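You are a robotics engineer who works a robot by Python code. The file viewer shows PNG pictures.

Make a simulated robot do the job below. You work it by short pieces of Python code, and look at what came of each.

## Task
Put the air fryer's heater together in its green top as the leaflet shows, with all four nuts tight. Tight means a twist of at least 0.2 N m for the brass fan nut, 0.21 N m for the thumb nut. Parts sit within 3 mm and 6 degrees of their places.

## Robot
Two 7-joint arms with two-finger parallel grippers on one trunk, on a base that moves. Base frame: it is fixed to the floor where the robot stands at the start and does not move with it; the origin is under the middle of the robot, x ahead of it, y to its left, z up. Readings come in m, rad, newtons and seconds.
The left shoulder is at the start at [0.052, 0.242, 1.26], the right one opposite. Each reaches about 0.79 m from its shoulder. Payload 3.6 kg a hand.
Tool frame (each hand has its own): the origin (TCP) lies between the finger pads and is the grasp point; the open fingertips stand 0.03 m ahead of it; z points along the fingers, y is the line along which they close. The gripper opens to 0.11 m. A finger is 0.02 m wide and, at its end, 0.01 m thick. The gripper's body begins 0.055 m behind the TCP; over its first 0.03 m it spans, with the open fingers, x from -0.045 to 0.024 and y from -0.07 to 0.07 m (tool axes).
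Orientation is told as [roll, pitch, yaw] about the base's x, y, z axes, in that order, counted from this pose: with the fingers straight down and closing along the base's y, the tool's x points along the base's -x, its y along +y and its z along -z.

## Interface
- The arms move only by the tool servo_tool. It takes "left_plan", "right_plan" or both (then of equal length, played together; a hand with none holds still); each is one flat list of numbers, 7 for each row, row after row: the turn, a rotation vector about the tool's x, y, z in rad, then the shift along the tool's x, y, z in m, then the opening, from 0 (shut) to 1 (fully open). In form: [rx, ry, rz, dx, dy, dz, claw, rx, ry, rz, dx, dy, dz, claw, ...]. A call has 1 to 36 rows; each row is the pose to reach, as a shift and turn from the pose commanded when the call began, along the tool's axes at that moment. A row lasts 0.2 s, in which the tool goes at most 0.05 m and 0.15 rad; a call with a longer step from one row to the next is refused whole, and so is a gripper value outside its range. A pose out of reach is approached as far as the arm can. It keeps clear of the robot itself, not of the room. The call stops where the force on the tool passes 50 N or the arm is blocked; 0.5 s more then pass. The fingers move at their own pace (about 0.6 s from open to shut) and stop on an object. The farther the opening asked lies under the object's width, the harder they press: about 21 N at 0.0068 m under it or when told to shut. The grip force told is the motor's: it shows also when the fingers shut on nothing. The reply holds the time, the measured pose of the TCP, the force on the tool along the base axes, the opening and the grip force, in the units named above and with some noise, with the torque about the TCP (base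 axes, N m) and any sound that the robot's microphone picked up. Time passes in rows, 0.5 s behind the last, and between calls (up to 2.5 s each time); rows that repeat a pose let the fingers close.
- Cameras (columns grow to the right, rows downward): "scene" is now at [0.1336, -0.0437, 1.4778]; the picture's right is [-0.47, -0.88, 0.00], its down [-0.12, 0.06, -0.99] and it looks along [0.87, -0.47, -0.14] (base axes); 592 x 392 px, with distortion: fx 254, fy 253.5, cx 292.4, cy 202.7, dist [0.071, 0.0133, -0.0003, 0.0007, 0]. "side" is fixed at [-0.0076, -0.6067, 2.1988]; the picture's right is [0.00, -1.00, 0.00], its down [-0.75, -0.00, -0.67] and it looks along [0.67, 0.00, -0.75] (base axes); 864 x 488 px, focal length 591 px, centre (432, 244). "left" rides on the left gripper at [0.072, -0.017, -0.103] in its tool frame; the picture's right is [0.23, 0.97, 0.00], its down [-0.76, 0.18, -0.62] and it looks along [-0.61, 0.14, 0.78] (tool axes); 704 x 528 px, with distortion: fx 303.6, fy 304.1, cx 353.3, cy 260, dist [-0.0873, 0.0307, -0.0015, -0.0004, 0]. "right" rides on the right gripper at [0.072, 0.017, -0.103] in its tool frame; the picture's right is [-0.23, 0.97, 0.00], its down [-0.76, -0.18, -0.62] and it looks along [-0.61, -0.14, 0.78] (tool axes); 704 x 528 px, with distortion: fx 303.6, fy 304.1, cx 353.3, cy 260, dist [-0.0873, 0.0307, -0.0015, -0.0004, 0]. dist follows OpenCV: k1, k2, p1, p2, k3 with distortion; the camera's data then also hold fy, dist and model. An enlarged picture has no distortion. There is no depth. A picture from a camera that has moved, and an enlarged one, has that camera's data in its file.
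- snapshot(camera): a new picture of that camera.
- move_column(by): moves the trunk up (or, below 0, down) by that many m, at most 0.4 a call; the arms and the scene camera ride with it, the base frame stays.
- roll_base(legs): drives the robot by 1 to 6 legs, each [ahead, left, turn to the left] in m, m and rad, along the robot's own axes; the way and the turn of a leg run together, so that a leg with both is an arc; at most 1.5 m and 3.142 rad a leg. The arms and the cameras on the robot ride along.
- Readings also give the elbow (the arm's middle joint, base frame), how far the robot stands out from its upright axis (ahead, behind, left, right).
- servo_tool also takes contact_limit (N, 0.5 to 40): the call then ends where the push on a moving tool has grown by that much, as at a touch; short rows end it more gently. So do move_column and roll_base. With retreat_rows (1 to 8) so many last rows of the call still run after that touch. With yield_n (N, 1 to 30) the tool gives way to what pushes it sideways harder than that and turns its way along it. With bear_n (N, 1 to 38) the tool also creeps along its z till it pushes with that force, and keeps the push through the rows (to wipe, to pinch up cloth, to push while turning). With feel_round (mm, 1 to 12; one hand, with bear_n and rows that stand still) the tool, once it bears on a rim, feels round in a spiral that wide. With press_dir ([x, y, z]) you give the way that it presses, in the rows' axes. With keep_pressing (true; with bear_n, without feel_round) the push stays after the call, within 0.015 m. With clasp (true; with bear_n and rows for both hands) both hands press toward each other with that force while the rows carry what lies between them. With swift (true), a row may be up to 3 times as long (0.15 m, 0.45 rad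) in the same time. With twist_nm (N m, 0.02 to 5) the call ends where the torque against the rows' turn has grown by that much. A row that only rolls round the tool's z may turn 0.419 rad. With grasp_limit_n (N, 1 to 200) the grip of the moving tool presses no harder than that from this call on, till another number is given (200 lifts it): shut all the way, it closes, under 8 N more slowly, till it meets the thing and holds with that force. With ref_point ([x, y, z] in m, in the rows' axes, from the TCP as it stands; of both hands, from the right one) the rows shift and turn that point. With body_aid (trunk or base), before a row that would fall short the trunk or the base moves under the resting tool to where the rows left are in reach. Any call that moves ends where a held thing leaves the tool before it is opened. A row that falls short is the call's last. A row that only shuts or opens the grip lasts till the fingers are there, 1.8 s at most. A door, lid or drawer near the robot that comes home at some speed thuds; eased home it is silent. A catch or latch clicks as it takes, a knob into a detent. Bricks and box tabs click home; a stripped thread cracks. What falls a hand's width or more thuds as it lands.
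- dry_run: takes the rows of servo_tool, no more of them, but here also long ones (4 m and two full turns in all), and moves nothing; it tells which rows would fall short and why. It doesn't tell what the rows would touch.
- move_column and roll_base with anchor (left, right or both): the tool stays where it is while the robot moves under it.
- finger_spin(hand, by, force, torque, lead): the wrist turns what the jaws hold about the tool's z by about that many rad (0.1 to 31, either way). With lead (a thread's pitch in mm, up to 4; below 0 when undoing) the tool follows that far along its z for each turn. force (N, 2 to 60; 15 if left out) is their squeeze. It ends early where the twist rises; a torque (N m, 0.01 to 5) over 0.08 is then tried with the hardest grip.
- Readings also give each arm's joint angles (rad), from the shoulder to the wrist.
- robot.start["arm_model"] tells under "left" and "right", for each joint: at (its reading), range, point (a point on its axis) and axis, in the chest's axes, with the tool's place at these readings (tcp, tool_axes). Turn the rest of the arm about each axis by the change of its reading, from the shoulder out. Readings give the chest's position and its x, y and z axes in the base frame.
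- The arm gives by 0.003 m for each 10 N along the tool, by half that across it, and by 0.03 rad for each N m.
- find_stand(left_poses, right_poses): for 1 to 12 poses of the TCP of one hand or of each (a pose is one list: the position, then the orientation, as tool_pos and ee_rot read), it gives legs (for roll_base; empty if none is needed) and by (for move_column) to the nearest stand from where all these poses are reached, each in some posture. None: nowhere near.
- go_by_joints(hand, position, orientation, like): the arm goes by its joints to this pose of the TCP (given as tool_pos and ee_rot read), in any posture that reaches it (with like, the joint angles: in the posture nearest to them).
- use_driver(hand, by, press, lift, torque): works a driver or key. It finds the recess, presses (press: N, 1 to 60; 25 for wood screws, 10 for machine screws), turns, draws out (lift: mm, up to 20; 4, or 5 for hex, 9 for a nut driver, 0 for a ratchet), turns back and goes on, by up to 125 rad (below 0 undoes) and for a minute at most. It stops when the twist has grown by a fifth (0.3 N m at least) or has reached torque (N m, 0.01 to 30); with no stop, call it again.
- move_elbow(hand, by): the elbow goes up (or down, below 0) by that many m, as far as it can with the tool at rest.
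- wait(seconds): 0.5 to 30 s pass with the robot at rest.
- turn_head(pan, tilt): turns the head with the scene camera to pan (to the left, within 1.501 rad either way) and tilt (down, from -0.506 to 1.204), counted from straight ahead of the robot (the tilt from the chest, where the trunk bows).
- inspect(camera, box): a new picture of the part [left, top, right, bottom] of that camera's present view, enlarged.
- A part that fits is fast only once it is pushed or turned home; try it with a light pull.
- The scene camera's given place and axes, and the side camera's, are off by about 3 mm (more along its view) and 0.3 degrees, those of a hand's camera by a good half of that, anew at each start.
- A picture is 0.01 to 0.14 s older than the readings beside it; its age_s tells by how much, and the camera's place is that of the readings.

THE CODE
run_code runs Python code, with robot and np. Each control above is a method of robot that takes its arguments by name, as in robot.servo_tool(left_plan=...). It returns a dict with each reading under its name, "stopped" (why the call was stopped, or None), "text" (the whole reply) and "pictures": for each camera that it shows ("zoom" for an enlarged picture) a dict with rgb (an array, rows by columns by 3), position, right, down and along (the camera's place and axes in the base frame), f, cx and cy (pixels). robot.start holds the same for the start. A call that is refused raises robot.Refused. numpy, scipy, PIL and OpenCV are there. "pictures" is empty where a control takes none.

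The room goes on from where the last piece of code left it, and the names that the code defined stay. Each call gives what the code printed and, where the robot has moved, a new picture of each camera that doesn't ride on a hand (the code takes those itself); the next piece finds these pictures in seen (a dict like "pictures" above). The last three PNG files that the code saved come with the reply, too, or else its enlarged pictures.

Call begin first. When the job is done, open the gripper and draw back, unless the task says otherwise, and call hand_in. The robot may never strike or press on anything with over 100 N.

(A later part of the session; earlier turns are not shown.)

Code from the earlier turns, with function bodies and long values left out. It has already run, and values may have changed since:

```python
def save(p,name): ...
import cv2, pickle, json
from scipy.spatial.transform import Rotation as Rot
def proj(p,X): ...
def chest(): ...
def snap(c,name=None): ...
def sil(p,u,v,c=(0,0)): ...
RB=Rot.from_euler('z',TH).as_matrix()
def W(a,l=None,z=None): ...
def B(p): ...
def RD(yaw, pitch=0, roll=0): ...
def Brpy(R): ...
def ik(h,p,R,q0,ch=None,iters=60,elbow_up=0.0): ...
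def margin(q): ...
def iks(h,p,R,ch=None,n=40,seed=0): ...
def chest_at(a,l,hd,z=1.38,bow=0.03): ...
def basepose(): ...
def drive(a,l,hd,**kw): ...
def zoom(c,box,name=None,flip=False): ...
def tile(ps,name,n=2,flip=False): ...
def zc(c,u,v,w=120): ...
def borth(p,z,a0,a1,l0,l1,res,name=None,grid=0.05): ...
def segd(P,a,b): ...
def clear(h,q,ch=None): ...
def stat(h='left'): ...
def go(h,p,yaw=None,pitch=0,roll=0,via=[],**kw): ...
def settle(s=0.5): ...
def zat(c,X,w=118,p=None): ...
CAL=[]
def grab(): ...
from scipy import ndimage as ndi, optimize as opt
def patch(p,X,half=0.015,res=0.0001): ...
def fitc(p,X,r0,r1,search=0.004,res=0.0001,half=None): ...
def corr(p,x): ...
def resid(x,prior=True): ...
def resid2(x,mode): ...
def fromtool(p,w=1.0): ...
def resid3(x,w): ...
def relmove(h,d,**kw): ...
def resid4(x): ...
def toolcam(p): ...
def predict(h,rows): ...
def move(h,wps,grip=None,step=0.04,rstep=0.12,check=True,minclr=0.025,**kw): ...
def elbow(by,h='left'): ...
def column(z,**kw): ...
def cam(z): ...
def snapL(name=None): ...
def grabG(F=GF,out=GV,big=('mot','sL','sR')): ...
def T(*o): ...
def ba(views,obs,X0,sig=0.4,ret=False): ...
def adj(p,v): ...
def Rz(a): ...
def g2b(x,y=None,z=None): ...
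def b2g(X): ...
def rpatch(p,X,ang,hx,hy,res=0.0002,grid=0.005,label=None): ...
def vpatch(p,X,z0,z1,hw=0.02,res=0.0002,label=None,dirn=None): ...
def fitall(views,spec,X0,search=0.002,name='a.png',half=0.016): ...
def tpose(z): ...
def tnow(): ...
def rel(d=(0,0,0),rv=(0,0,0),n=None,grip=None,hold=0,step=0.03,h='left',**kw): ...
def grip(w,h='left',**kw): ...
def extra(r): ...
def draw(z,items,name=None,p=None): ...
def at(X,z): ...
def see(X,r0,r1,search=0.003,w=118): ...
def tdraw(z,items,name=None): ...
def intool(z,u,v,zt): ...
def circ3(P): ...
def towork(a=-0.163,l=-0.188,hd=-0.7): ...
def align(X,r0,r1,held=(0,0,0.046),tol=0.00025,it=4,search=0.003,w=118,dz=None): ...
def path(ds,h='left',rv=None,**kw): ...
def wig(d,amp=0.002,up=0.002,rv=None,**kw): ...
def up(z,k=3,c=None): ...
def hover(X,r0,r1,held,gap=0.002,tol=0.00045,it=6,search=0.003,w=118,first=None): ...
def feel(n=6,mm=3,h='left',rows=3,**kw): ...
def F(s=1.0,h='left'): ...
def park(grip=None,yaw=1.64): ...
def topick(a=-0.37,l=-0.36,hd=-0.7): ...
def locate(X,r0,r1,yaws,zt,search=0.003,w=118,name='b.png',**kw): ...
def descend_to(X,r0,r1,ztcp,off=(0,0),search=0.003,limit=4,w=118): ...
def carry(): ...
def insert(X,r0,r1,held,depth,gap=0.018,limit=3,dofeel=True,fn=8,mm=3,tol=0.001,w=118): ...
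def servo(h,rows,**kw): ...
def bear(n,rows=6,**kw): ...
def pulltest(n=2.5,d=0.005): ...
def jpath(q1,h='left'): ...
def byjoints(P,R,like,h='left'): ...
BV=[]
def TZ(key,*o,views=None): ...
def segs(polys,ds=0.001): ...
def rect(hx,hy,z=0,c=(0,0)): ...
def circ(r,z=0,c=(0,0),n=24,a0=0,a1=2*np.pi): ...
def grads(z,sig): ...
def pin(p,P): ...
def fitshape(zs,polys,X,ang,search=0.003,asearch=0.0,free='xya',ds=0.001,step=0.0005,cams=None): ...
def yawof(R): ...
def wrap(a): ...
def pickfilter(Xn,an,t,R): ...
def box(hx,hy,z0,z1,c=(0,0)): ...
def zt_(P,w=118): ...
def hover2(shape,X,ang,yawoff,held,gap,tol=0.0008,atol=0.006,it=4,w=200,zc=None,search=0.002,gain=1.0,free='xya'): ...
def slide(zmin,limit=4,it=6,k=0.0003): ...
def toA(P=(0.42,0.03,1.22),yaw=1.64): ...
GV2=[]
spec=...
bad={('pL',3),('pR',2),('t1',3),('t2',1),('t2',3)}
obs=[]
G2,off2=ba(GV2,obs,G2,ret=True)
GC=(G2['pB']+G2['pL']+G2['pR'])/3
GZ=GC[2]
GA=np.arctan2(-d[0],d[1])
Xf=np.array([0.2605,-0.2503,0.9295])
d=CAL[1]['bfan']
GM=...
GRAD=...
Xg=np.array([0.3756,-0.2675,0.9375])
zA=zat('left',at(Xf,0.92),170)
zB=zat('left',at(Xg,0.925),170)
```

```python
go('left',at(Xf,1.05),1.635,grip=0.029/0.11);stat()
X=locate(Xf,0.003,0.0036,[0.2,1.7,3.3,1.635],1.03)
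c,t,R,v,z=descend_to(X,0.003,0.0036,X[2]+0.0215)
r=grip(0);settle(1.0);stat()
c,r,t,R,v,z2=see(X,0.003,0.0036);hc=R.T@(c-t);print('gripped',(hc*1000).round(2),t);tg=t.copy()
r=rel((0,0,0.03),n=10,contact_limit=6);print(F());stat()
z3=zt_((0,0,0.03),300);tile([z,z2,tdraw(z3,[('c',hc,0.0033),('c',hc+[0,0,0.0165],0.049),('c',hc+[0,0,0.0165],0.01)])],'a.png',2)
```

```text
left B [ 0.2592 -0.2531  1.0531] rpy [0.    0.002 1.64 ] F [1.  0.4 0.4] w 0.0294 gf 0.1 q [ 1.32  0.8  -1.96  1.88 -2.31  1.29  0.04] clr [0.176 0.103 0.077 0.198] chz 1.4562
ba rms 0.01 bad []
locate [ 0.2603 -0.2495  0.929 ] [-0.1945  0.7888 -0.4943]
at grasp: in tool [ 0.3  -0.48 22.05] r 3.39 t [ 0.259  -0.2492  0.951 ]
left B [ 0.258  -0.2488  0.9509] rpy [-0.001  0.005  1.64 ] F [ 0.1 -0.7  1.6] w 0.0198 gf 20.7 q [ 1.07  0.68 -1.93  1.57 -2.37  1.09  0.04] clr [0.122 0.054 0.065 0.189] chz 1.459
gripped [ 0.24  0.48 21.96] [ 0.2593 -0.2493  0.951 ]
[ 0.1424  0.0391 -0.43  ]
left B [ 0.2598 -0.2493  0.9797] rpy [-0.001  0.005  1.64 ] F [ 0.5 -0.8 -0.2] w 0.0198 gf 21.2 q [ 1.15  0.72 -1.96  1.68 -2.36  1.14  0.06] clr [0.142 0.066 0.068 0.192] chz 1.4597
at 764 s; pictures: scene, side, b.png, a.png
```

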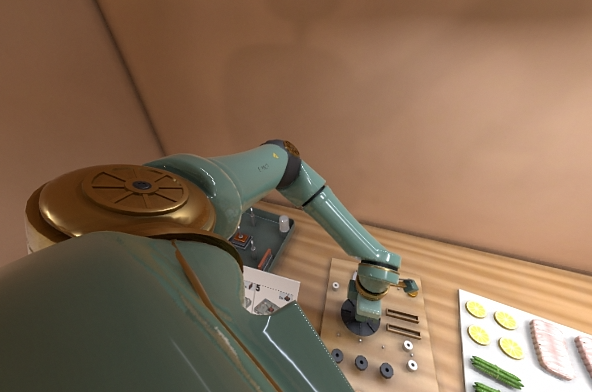

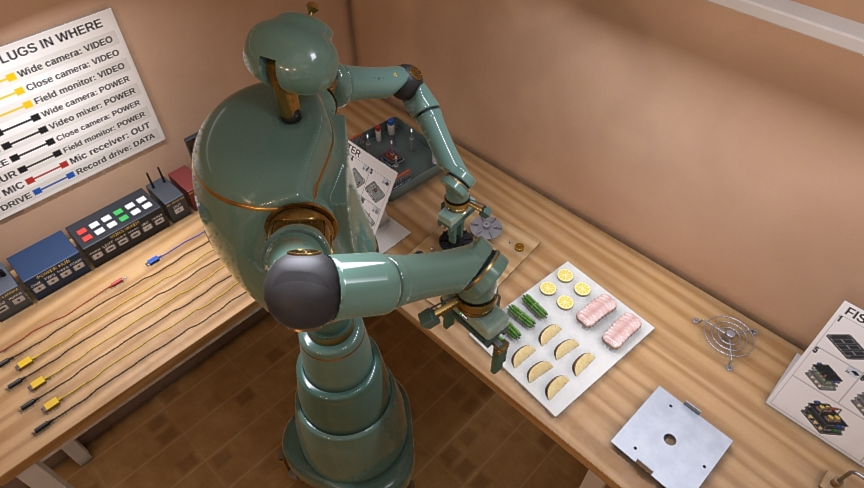

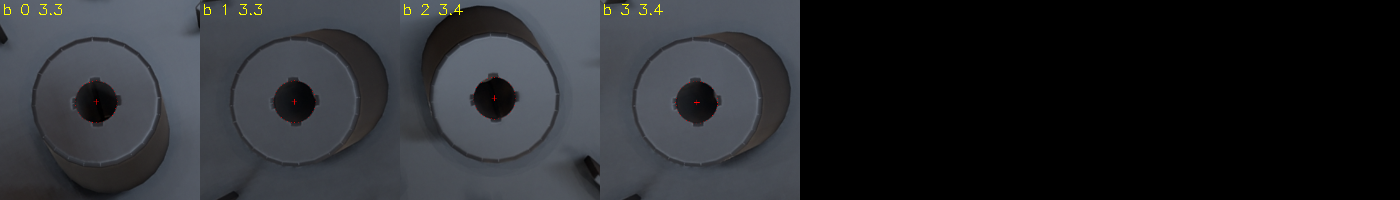

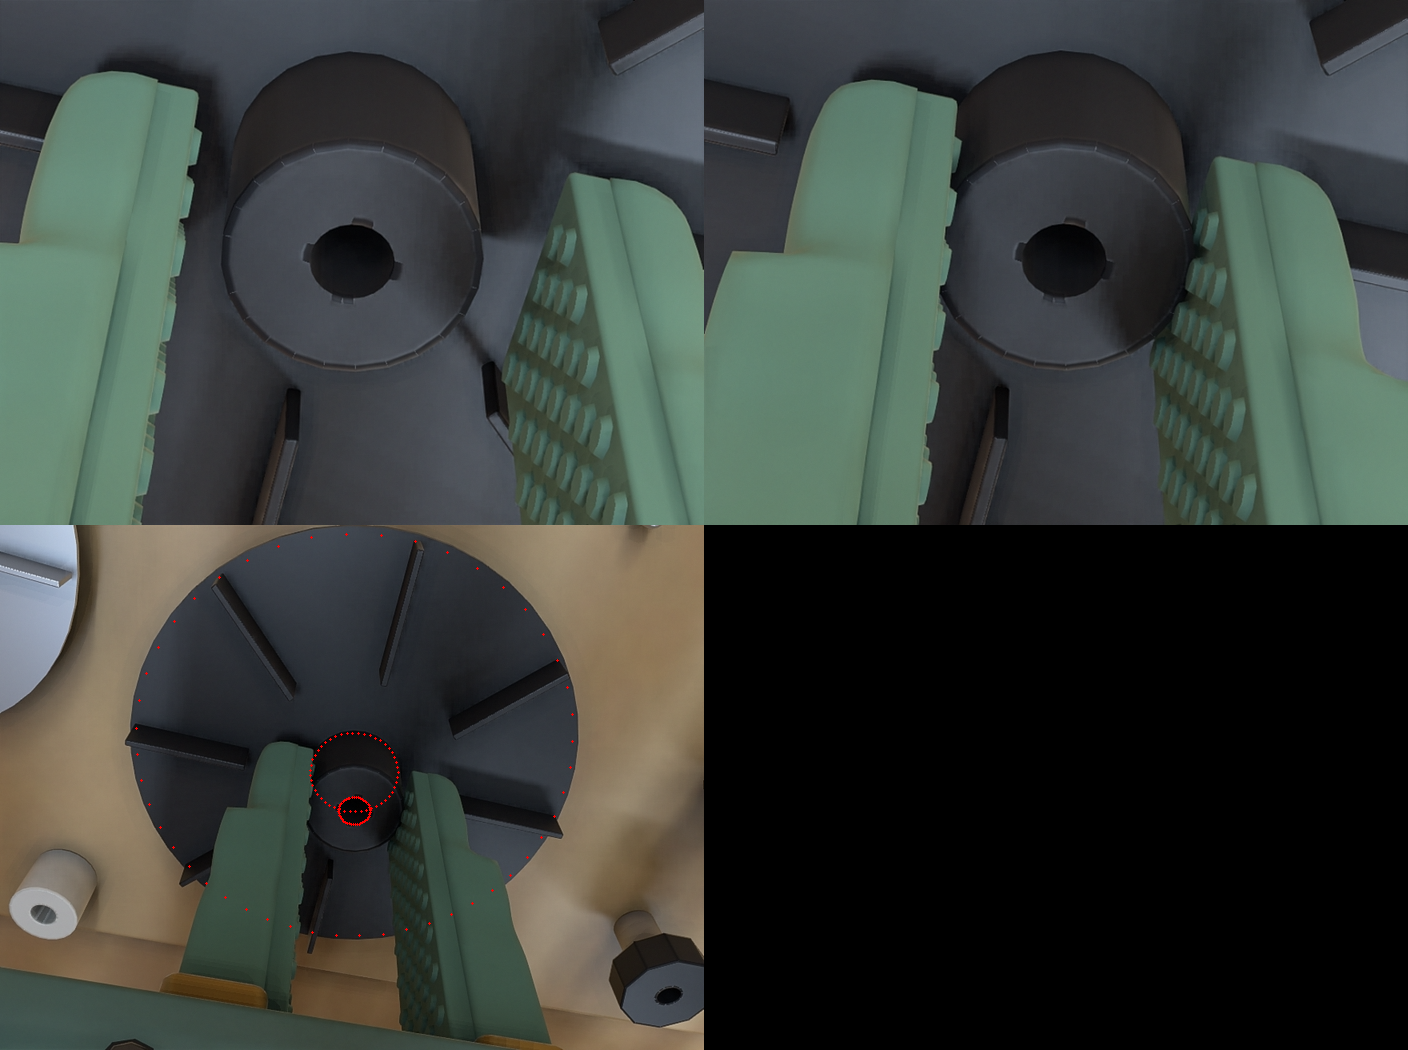

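```python
import inspect as _i
stat()
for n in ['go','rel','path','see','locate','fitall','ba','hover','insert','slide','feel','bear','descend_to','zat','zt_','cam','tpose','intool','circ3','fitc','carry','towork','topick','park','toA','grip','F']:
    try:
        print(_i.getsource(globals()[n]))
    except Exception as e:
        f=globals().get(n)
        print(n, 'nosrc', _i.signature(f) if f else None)
print(GM); print(GRAD); print(G2)
```

```text
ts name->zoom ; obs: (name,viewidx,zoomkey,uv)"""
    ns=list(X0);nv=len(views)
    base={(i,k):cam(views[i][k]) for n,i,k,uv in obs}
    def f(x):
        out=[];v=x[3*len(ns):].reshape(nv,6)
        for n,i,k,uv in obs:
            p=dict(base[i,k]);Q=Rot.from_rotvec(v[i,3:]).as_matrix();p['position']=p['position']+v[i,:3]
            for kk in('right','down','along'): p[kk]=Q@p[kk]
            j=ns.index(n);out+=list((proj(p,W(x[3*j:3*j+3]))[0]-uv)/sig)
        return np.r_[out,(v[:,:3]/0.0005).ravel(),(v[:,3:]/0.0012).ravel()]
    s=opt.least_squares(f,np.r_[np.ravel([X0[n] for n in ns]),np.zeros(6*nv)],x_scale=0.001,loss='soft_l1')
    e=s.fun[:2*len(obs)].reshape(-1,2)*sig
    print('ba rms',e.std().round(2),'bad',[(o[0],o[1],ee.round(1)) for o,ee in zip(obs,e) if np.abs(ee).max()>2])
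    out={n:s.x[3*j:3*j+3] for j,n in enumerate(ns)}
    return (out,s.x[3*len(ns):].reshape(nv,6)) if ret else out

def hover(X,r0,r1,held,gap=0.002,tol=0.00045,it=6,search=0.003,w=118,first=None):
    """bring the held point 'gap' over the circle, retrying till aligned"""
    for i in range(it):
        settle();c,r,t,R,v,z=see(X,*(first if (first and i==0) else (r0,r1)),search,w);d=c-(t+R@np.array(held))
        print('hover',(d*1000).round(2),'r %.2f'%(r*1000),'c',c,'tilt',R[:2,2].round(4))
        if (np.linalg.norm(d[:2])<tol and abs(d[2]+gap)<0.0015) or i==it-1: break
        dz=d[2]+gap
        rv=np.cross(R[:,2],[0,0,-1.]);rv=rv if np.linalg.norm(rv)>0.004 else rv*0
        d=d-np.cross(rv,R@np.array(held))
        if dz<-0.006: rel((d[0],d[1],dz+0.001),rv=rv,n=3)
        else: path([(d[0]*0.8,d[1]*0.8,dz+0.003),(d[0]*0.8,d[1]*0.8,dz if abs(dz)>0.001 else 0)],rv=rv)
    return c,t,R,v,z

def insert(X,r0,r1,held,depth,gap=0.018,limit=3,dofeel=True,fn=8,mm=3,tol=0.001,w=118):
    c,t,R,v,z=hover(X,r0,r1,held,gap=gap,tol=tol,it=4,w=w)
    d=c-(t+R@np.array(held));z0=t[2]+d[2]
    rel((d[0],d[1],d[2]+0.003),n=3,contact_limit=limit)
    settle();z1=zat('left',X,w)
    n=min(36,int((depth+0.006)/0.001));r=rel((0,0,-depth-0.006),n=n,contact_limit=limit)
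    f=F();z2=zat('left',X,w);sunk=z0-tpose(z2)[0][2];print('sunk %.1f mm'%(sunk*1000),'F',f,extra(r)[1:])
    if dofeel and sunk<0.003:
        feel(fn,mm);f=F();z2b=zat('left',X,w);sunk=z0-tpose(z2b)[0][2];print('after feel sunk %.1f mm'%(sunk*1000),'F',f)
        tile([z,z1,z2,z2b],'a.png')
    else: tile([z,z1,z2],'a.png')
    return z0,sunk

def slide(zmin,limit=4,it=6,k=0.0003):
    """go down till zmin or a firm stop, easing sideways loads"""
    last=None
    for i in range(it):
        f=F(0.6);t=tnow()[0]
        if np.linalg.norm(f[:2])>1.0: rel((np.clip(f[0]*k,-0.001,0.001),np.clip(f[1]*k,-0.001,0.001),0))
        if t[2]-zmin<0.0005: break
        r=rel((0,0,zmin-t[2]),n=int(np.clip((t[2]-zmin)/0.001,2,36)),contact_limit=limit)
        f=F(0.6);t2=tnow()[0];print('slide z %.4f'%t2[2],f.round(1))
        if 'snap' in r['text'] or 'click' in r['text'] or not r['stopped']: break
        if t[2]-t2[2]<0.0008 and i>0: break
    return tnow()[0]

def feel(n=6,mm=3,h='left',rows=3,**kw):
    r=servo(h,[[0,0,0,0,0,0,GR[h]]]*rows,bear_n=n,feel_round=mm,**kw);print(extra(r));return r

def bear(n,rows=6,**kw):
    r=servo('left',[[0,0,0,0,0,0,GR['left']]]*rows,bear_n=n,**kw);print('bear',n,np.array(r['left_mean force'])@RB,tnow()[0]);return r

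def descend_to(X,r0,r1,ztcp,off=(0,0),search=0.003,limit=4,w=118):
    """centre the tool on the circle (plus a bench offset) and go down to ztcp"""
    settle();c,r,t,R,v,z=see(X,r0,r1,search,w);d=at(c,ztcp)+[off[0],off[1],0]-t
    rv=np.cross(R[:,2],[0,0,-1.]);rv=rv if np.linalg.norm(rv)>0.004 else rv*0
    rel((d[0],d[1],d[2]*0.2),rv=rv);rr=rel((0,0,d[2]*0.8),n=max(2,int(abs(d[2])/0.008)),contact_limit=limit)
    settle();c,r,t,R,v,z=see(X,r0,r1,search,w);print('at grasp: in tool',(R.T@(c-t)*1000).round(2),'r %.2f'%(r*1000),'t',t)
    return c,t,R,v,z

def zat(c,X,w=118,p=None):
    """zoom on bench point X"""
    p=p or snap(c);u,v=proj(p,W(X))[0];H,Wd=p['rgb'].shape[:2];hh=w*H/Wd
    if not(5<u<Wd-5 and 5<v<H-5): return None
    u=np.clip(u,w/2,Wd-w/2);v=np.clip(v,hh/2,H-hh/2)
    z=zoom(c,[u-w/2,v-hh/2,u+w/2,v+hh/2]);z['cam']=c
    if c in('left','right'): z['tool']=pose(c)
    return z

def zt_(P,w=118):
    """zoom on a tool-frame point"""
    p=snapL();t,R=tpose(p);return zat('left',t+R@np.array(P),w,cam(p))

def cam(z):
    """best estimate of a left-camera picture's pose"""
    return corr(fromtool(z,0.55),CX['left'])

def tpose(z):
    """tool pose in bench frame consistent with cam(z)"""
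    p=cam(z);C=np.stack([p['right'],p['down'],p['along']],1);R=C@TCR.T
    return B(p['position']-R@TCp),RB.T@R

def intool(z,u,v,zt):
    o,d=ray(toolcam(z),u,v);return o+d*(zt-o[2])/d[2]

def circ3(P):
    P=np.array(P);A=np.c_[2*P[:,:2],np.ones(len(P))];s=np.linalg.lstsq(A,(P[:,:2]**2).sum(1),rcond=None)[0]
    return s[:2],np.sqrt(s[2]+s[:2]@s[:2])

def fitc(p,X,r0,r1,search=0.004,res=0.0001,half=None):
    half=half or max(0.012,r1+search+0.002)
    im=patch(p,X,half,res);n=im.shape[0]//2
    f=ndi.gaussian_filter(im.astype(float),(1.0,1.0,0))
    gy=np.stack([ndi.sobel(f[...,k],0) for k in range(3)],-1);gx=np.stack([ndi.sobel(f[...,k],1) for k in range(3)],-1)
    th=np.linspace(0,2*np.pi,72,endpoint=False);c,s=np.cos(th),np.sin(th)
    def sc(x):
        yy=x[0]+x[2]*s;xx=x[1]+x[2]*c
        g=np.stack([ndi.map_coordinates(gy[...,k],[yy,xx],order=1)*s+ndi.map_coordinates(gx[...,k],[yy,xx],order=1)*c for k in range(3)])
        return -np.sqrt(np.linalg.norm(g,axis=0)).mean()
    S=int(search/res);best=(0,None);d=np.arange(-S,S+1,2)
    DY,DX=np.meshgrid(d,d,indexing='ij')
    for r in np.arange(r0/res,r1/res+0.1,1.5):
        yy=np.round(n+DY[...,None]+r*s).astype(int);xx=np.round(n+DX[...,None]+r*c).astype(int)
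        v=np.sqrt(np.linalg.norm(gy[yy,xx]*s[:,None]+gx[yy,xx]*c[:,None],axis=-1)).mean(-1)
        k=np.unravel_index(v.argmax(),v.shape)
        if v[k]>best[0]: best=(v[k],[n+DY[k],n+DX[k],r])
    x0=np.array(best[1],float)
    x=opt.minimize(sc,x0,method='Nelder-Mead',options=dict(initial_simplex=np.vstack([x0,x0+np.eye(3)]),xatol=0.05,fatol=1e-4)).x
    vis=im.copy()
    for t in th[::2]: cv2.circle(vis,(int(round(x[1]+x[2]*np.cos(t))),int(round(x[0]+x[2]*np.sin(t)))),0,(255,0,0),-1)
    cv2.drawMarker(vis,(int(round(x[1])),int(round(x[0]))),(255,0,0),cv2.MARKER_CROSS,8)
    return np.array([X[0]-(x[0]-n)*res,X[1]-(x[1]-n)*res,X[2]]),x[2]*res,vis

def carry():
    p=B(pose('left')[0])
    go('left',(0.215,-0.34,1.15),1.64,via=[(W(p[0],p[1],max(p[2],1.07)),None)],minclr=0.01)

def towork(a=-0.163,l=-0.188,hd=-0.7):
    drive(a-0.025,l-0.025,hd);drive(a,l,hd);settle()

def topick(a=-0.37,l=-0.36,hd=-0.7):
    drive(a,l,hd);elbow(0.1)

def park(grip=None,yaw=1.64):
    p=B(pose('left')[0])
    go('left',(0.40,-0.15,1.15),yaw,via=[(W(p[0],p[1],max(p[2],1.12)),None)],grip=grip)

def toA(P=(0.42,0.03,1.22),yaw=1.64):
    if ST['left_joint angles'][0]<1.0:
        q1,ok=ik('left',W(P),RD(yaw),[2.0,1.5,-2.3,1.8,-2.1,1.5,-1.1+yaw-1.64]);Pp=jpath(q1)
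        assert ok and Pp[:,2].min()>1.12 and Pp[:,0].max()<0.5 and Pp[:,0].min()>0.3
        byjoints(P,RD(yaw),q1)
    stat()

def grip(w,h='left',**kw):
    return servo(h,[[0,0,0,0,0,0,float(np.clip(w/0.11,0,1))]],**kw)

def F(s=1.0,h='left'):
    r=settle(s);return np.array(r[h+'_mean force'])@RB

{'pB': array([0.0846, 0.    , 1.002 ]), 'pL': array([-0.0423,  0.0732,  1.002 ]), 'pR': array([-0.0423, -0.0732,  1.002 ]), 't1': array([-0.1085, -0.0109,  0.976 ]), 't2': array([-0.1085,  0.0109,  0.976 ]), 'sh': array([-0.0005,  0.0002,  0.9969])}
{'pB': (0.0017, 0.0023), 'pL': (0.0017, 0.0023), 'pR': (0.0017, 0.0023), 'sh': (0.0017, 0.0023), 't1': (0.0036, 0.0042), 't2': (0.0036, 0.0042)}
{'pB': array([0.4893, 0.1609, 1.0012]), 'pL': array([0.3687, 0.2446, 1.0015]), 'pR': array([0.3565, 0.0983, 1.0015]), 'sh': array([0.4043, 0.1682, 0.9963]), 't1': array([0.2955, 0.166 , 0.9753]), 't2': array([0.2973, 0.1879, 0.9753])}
at 764 s; pictures: none, as the robot has not moved
```

```python
stat()
```

```text
left B [ 0.2598 -0.2493  0.9797] rpy [-0.001  0.005  1.64 ] F [ 0.5 -0.8 -0.2] w 0.0198 gf 21.2 q [ 1.15  0.72 -1.96  1.68 -2.36  1.14  0.06] clr [0.142 0.066 0.068 0.192] chz 1.4597
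at 764 s; pictures: none, as the robot has not moved
```

```python
YM=np.pi/2+GA
go('left',(0.40,-0.15,1.15),1.64,via=[(W(0.26,-0.249,1.10),None)])
go('left',at(G2['sh'],1.09),YM,via=[(W(0.404,0.10,1.15),RD(YM))])
settle();stat()
p=snapL();save(p,'a.png') if False else None
im=draw(p,[('c',G2[k],0.003) for k in G2],'a.png')
zat('side',G2['sh'],160)
```

```text
left B [0.4047 0.1676 1.0921] rpy [-0.002 -0.003  1.488] F [ 0.6  0.3 -0.8] w 0.0198 gf 21.0 q [ 1.56  1.79 -2.13  1.56 -1.88  1.15 -1.5 ] clr [0.206 0.157 0.137 0.183] chz 1.4556
at 770 s; pictures: scene, side, a.png
```

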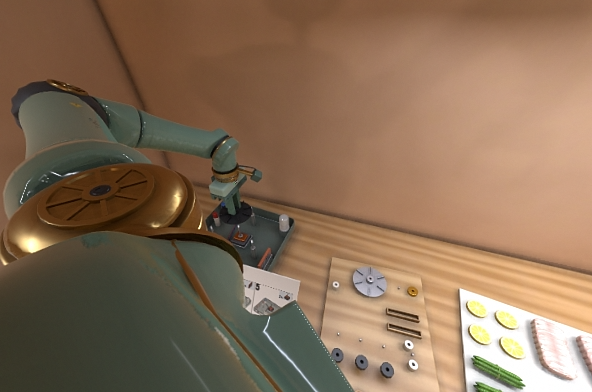

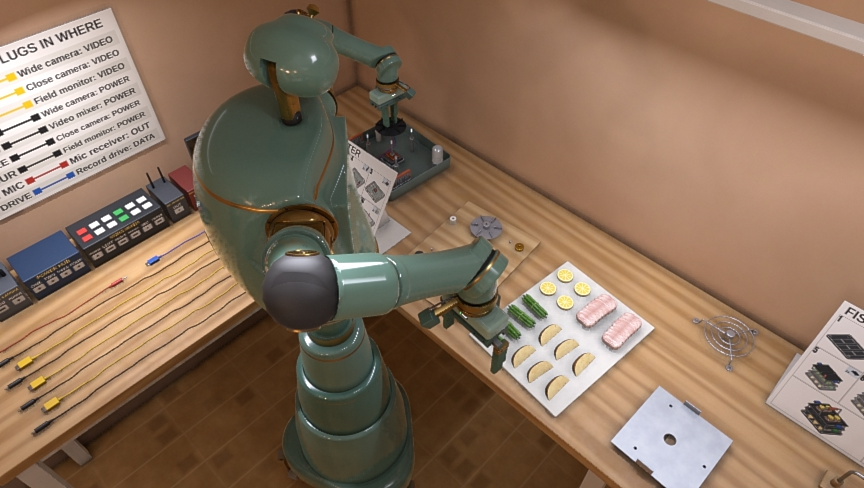

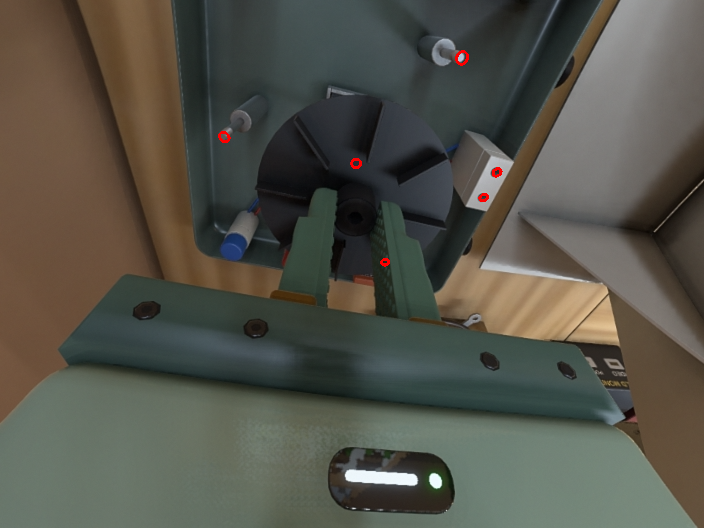

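```python
def gpose(keys=('pB','pR','t1','t2'),M=None,rad=None,search=0.002,name='a.png',w=118):
    """pose of the green top relative to the tool from visible marks. returns f(X bench model)->offset from TCP in bench axes, R"""
    M=M or G2;rad=rad or GRAD
    settle();p=snapL();obs=[];vis=[];Rs=[];ts=[]
    for k in keys:
        z=zat('left',M[k],w,cam(p))
        if z is None: continue
        c,r,v=fitc(cam(z),M[k],*rad[k],search);uv=proj(cam(z),W(c))[0]
        obs.append((k,toolcam(z),uv));t,R=tpose(z);ts.append(t);Rs.append(R)
        v=cv2.resize(v,(200,200));cv2.putText(v,'%s %.1f'%(k,r*1000),(2,14),0,0.5,(255,255,0),1);vis.append(v)
    t0=np.mean(ts,0);Rm=Rot.from_matrix(np.array(Rs)).mean().as_matrix()
    def f(x):
        R=Rot.from_rotvec(x[3:]).as_matrix()@Rm;t=t0+x[:3]
        return np.r_[np.concatenate([(pin(tc,(R.T@(M[k]-t))[None])[0]-uv)/1.0 for k,tc,uv in obs]),x[:3]/[0.003,0.003,0.0008],x[3:]/[0.0012,0.0012,0.003]]
    s=opt.least_squares(f,np.zeros(6),x_scale=0.001,loss='soft_l1')
    print('gpose res',s.fun[:2*len(obs)].round(1),'dx',(s.x*1000).round(2))
    if name: tile(vis,name,4)
    return t0+s.x[:3],Rot.from_rotvec(s.x[3:]).as_matrix()@Rm
print(hc)
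t,R=gpose();print(t, G2['sh']-(t+R@np.array([hc[0],hc[1],0.04])),R[:,2])
```

```text
[0.0002 0.0005 0.022 ]
gpose res [ 0.2 -0.1 -0.2 -0.2 -0.2  0.1  0.2  0.3] dx [-0.88 -0.11 -0.39  0.23  0.3  -0.49]
[0.4046 0.1671 1.0916] [ 0.0002  0.0012 -0.0553] [ 0.0018  0.0016 -1.    ]
at 770 s; pictures: scene, side, a.png
```

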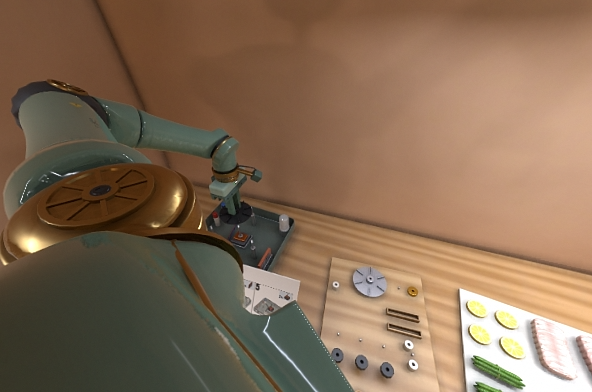

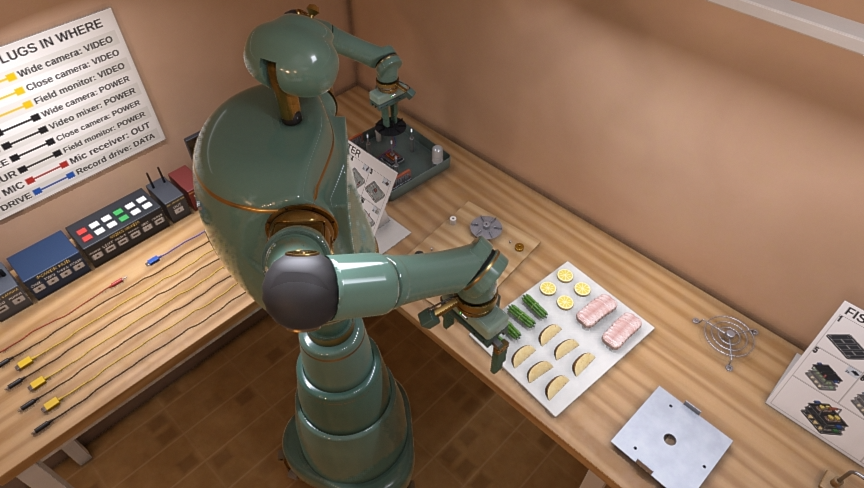

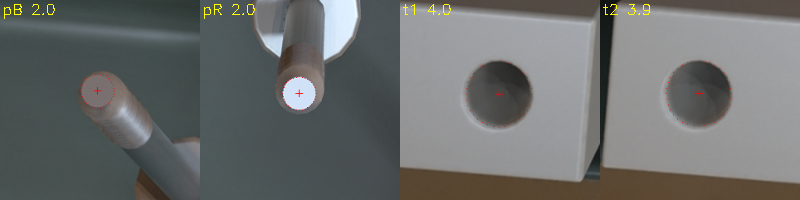

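```python
def ghover(X,held,gap,keys=('pB','pR','t1','t2'),tol=0.0005,it=5,yaw=None,**kw):
    for i in range(it):
        t,R=gpose(keys,**kw);d=np.array(X)-(t+R@np.array(held))
        print('ghover',(d*1000).round(2),'tilt',R[:2,2].round(4),'yaw %.4f'%Brpy(RB@R)[2])
        if (np.linalg.norm(d[:2])<tol and abs(d[2]+gap)<0.0015) or i==it-1: break
        dz=d[2]+gap
        rv=np.cross(R[:,2],[0,0,-1.]);rv=rv if np.linalg.norm(rv)>0.004 else rv*0
        if yaw is not None and abs(wrap(yaw-Brpy(RB@R)[2]))>0.004: rv=rv+[0,0,wrap(yaw-Brpy(RB@R)[2])]
        d=d-np.cross(rv,R@np.array(held))
        if dz<-0.006: rel((d[0],d[1],dz+0.001),rv=rv,n=4)
        else: path([(d[0]*0.8,d[1]*0.8,dz+0.003),(d[0]*0.8,d[1]*0.8,dz if abs(dz)>0.001 else 0)],rv=rv)
    return t,R,d
hb=np.array([hc[0],hc[1],0.040])
t,R,d=ghover(G2['sh'],hb,0.005,tol=0.0006)
p=snapL();draw(p,[('c',G2[k],0.003) for k in G2],'b.png');stat()
```

```text
gpose res [ 0.2 -0.  -0.1 -0.2 -0.1  0.1  0.1  0.3] dx [-0.87 -0.18 -0.35  0.18  0.19 -0.44]
ghover [  0.18   1.26 -55.35] tilt [0.0019 0.0015] yaw 1.4883
gpose res [ 0.2 -0.1 -0.3 -0.3  0.1  0.2  0.1  0.5] dx [0.06 0.35 0.   0.44 0.74 0.42]
ghover [-1.29  0.53 -4.19] tilt [0.0018 0.0016] yaw 1.4888
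gpose res [ 0.1 -0.1 -0.3 -0.   0.2  0.1  0.   0. ] dx [-1.09  0.18 -0.39  0.16  0.46  0.61]
ghover [ 1.12 -0.23 -4.23] tilt [0.0019 0.003 ] yaw 1.4886
gpose res [ 0.2 -0.2 -0.5 -0.3  0.4  0.3  0.   0.5] dx [ 0.22 -0.66  0.03  0.51  1.65 -0.8 ]
ghover [ 0.15 -0.2  -4.04] tilt [0.0026 0.002 ] yaw 1.4885
left B [0.4033 0.1696 1.0405] rpy [-0.004 -0.001  1.489] F [ 0.3 -0.2 -0.3] w 0.0198 gf 21.4 q [ 1.51  1.64 -2.33  1.43 -1.64  0.87 -1.46] clr [0.206 0.143 0.127 0.185] chz 1.4593
at 775 s; pictures: scene, side, a.png, b.png
```

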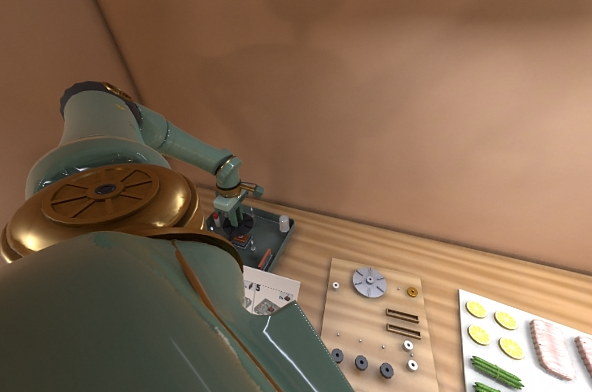

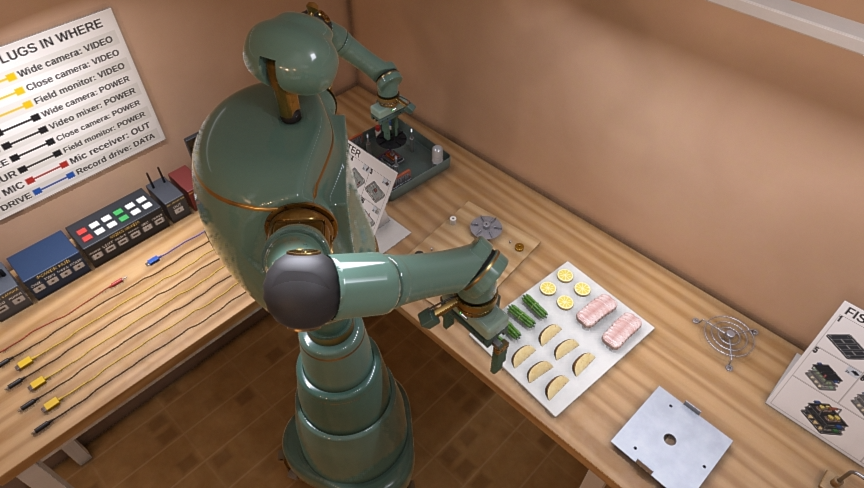

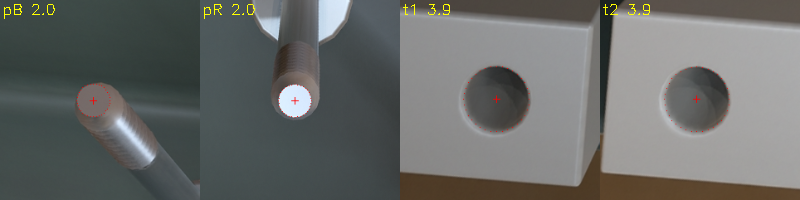

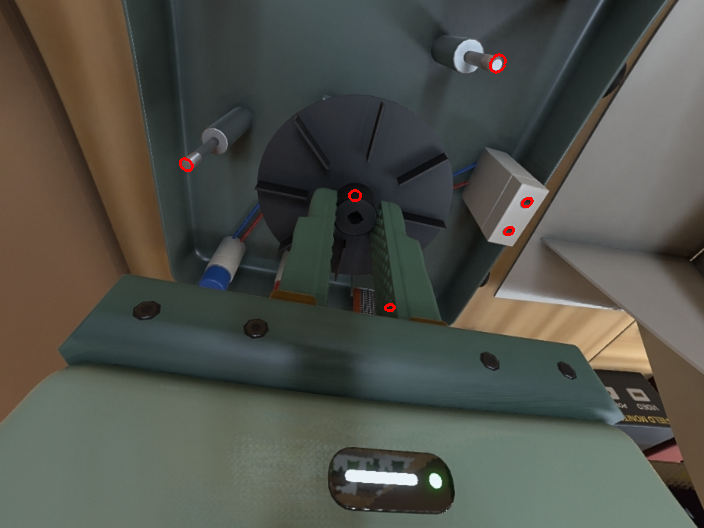

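```python
r=rel((0.0001,-0.0001,-0.016),n=16,contact_limit=3);print(extra(r));print(F(),tnow()[0])
t,R=gpose();print(G2['sh']-(t+R@hb))
z=zt_(hc,118);tile([z],'b.png',1)
```

```text
["left joints allow a turn about the tool's z of: [1.571, -4.363]"]
[-0.0559  0.0296 -0.24  ] [0.4043 0.1677 1.0255]
gpose res [ 0.3 -0.1 -0.2 -0.3 -0.1  0.4  0.2  0.3] dx [-0.09  0.7  -0.57  0.51  0.82 -0.87]
[ 0.0004 -0.0001  0.0114]
at 780 s; pictures: scene, side, a.png, b.png
```

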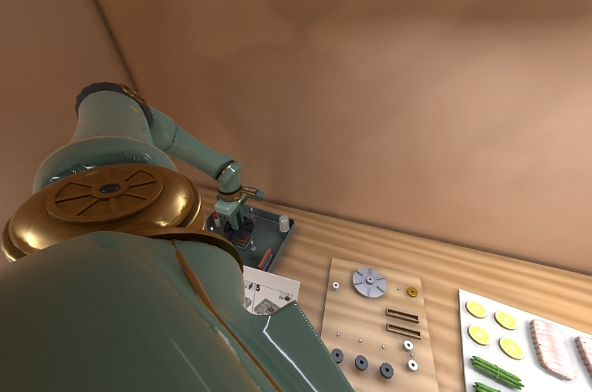

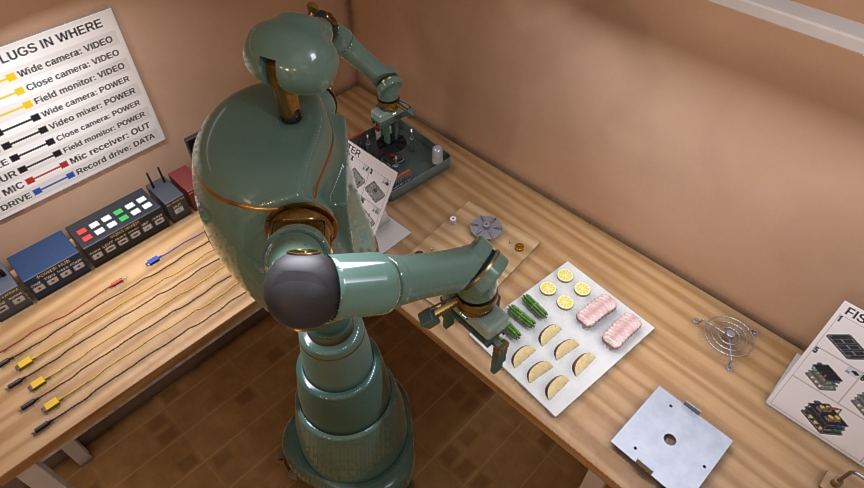

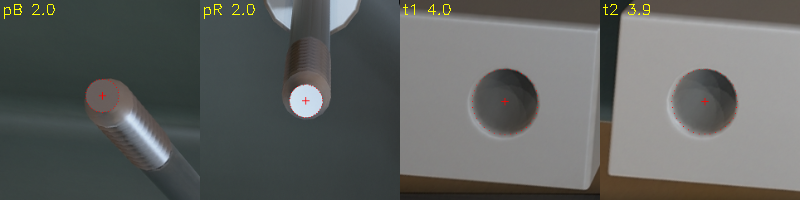

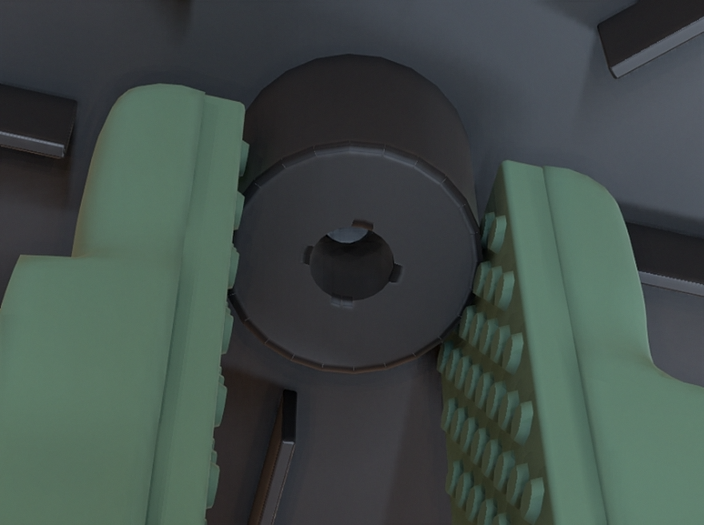

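```python
t=slide(0.976,limit=4);print(t,F())
t,R=gpose(('pB','pR','t1'));print(t,G2['sh']-(t+R@hb))
z=zt_(hc,160);p=snapL();tile([z,p],'b.png',2);stat()
```

```text
STOPPED: stopped in row 3 (left hand): the force on the tool changed by as much as was asked; the commanded pose now li
slide z 1.0253 [ 0.2  0.8 -0.2]
STOPPED: stopped in row 34 (left hand): the force on the tool changed by as much as was asked; the commanded pose now l
slide z 0.9800 [-0.2 -0.1  0.9]
STOPPED: stopped in row 3 (left hand): the force on the tool changed by as much as was asked; the commanded pose now li
slide z 0.9800 [ 0.1 -0.5  1. ]
[0.4057 0.1686 0.98  ] [ 0.0456 -0.772   0.71  ]
gpose res [ 0.  -0.2 -0.2 -0.   0.3  0.3] dx [-1.08  0.57  0.37  0.27  1.38 -1.26]
[0.4046 0.1692 0.9803] [ 0.0002 -0.0008  0.056 ]
left B [0.4051 0.1691 0.9797] rpy [-0.004 -0.001  1.489] F [-0.  -1.4  0.9] w 0.0198 gf 21.7 q [ 1.16  1.44 -2.25  1.25 -1.27  0.61 -1.54] clr [0.186 0.127 0.115 0.175] chz 1.4555
at 795 s; pictures: scene, side, a.png, b.png
```

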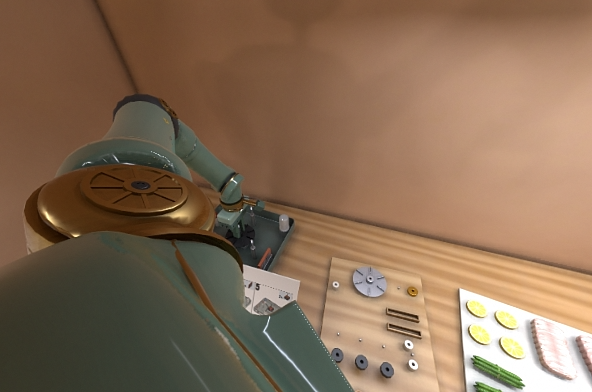

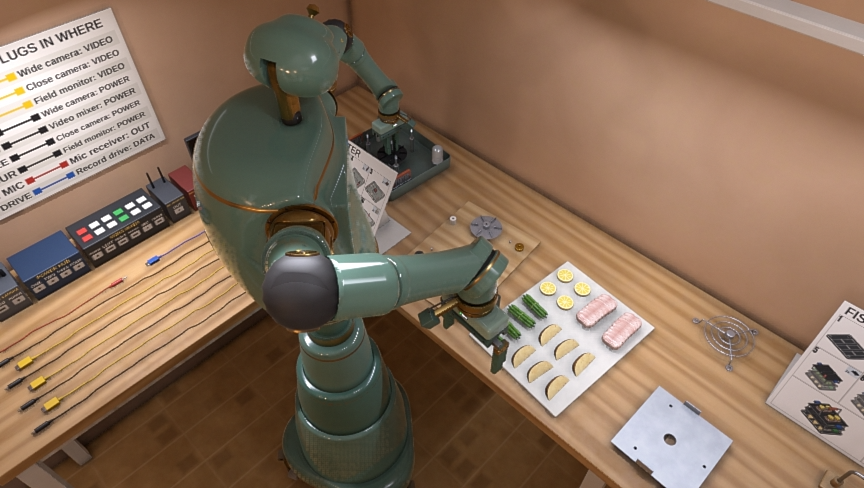

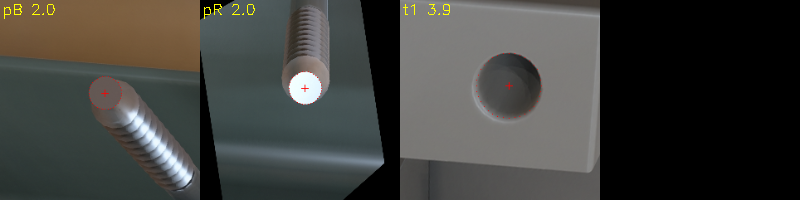

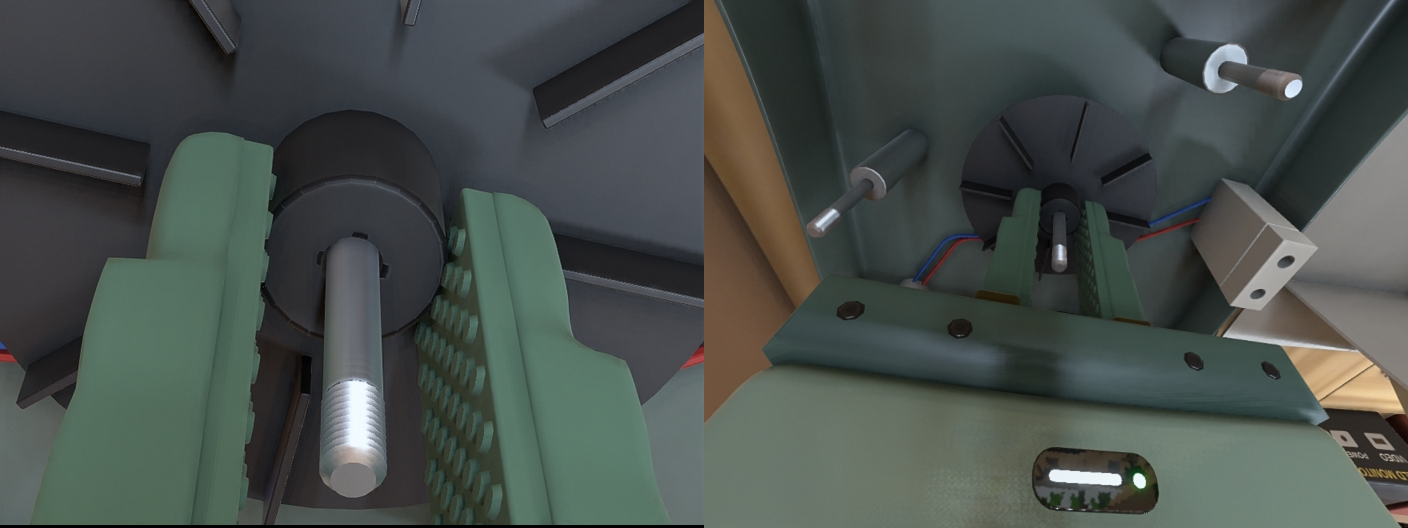

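```python
r=bear(7);print(extra(r))
rel((0,0,0.0015));print(F())
grip(0.028);settle(0.5)
rel((0,0,0.04),n=3);rel((0,0,0.05));stat()
settle();p=snapL();z=zat('left',at(G2['sh'],0.96),260,cam(p));tile([p,z],'b.png',2)
```

```text
bear 7 [-0.3091 -0.212   5.59  ] [0.4057 0.1686 0.98  ]
['left_mean force: [-0.37, 0.06, 5.59]', 'right_mean force: [0.07, -0.11, 0.11]', "left joints allow a turn about the tool's z of: [1.396, -4.538]"]
[ 0.0894 -0.4123  4.03  ]
left B [0.4027 0.1694 1.0698] rpy [-0.002 -0.001  1.489] F [ 0.3 -0.1  0.9] w 0.0279 gf 0.1 q [ 1.33  1.72 -2.04  1.52 -1.74  0.99 -1.46] clr [0.214 0.153 0.13  0.18 ] chz 1.4566
at 802 s; pictures: scene, side, b.png
```

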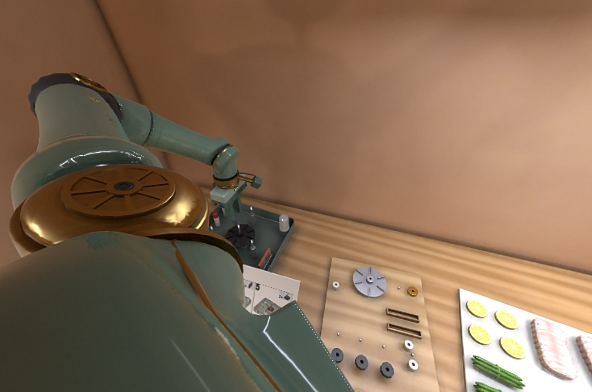

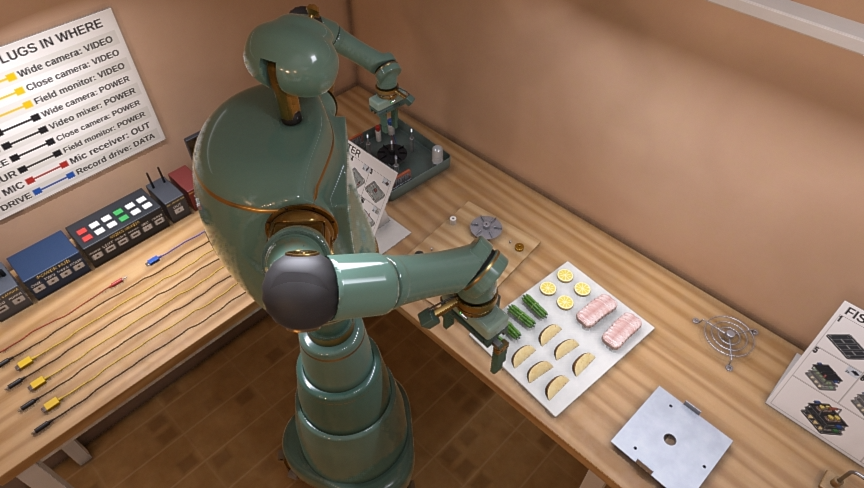

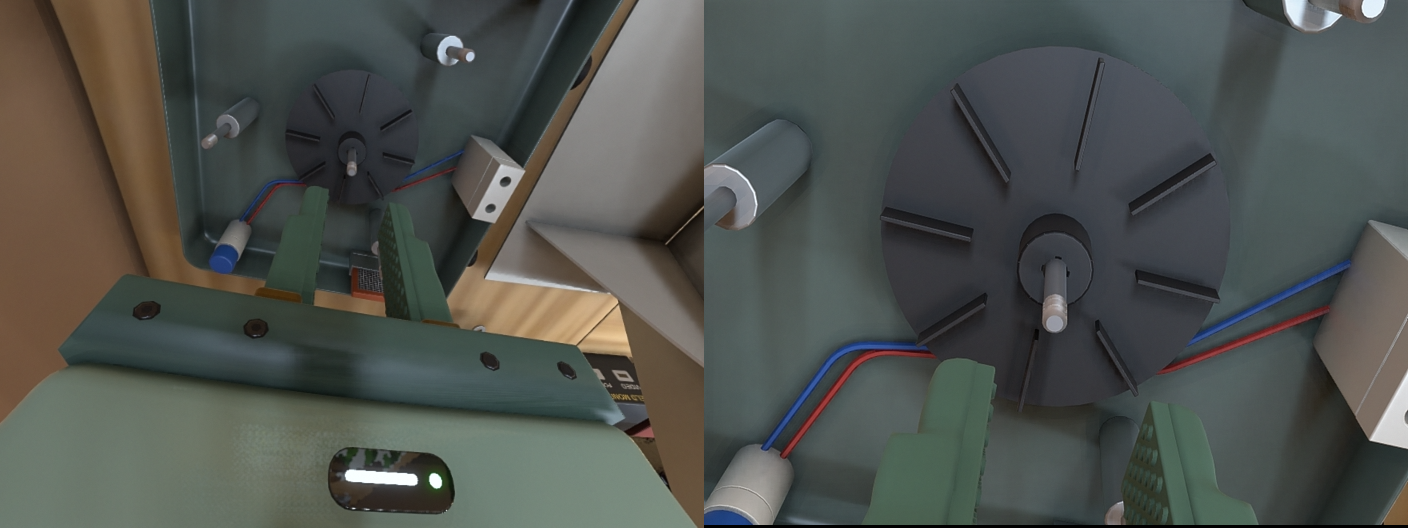

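```python
import glob,os
print(sorted([(f,os.path.getsize(f)//1000) for f in glob.glob('*.png')]))
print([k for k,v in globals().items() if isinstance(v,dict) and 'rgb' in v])
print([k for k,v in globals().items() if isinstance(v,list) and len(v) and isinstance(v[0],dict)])
print(os.getcwd())
```

```text
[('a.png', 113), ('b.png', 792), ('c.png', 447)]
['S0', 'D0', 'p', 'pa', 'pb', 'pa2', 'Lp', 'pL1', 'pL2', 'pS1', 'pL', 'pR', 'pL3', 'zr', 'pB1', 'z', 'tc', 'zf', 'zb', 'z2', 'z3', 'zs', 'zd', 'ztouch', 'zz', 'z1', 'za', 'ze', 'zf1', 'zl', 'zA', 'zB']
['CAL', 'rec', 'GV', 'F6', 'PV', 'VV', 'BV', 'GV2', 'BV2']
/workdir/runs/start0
at 802 s; pictures: none, as the robot has not moved
```

```python
ims=[]
for k in ['S0','D0','pa','pb','pa2','Lp','pL1','pL2','pS1','pL','pR','pL3']:
    im=cv2.resize(globals()[k]['rgb'],(352,264));cv2.putText(im,k,(4,20),0,0.7,(255,255,0),2);ims.append(im)
tile(ims,'a.png',4)
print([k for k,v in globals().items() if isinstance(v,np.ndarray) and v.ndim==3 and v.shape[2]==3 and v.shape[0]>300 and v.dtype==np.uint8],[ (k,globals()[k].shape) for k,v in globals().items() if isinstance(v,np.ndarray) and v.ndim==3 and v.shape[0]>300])
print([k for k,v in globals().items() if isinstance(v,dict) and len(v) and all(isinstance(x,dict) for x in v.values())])
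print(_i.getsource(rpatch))
```

```text
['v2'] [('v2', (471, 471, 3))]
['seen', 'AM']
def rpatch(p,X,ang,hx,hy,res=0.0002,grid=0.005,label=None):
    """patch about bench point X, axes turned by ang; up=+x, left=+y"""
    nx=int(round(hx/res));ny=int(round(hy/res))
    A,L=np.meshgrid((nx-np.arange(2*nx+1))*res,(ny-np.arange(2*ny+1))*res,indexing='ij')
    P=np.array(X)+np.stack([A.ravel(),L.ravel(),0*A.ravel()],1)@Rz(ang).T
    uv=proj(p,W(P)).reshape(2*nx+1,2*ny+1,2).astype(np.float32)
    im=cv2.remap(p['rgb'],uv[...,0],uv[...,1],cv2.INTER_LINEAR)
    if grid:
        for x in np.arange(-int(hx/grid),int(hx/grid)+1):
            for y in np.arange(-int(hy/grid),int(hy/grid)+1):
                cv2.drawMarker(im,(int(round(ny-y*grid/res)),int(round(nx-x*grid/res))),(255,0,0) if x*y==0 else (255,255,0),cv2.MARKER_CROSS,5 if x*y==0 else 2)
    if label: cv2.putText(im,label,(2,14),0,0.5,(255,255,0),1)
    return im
at 802 s; pictures: a.png
```

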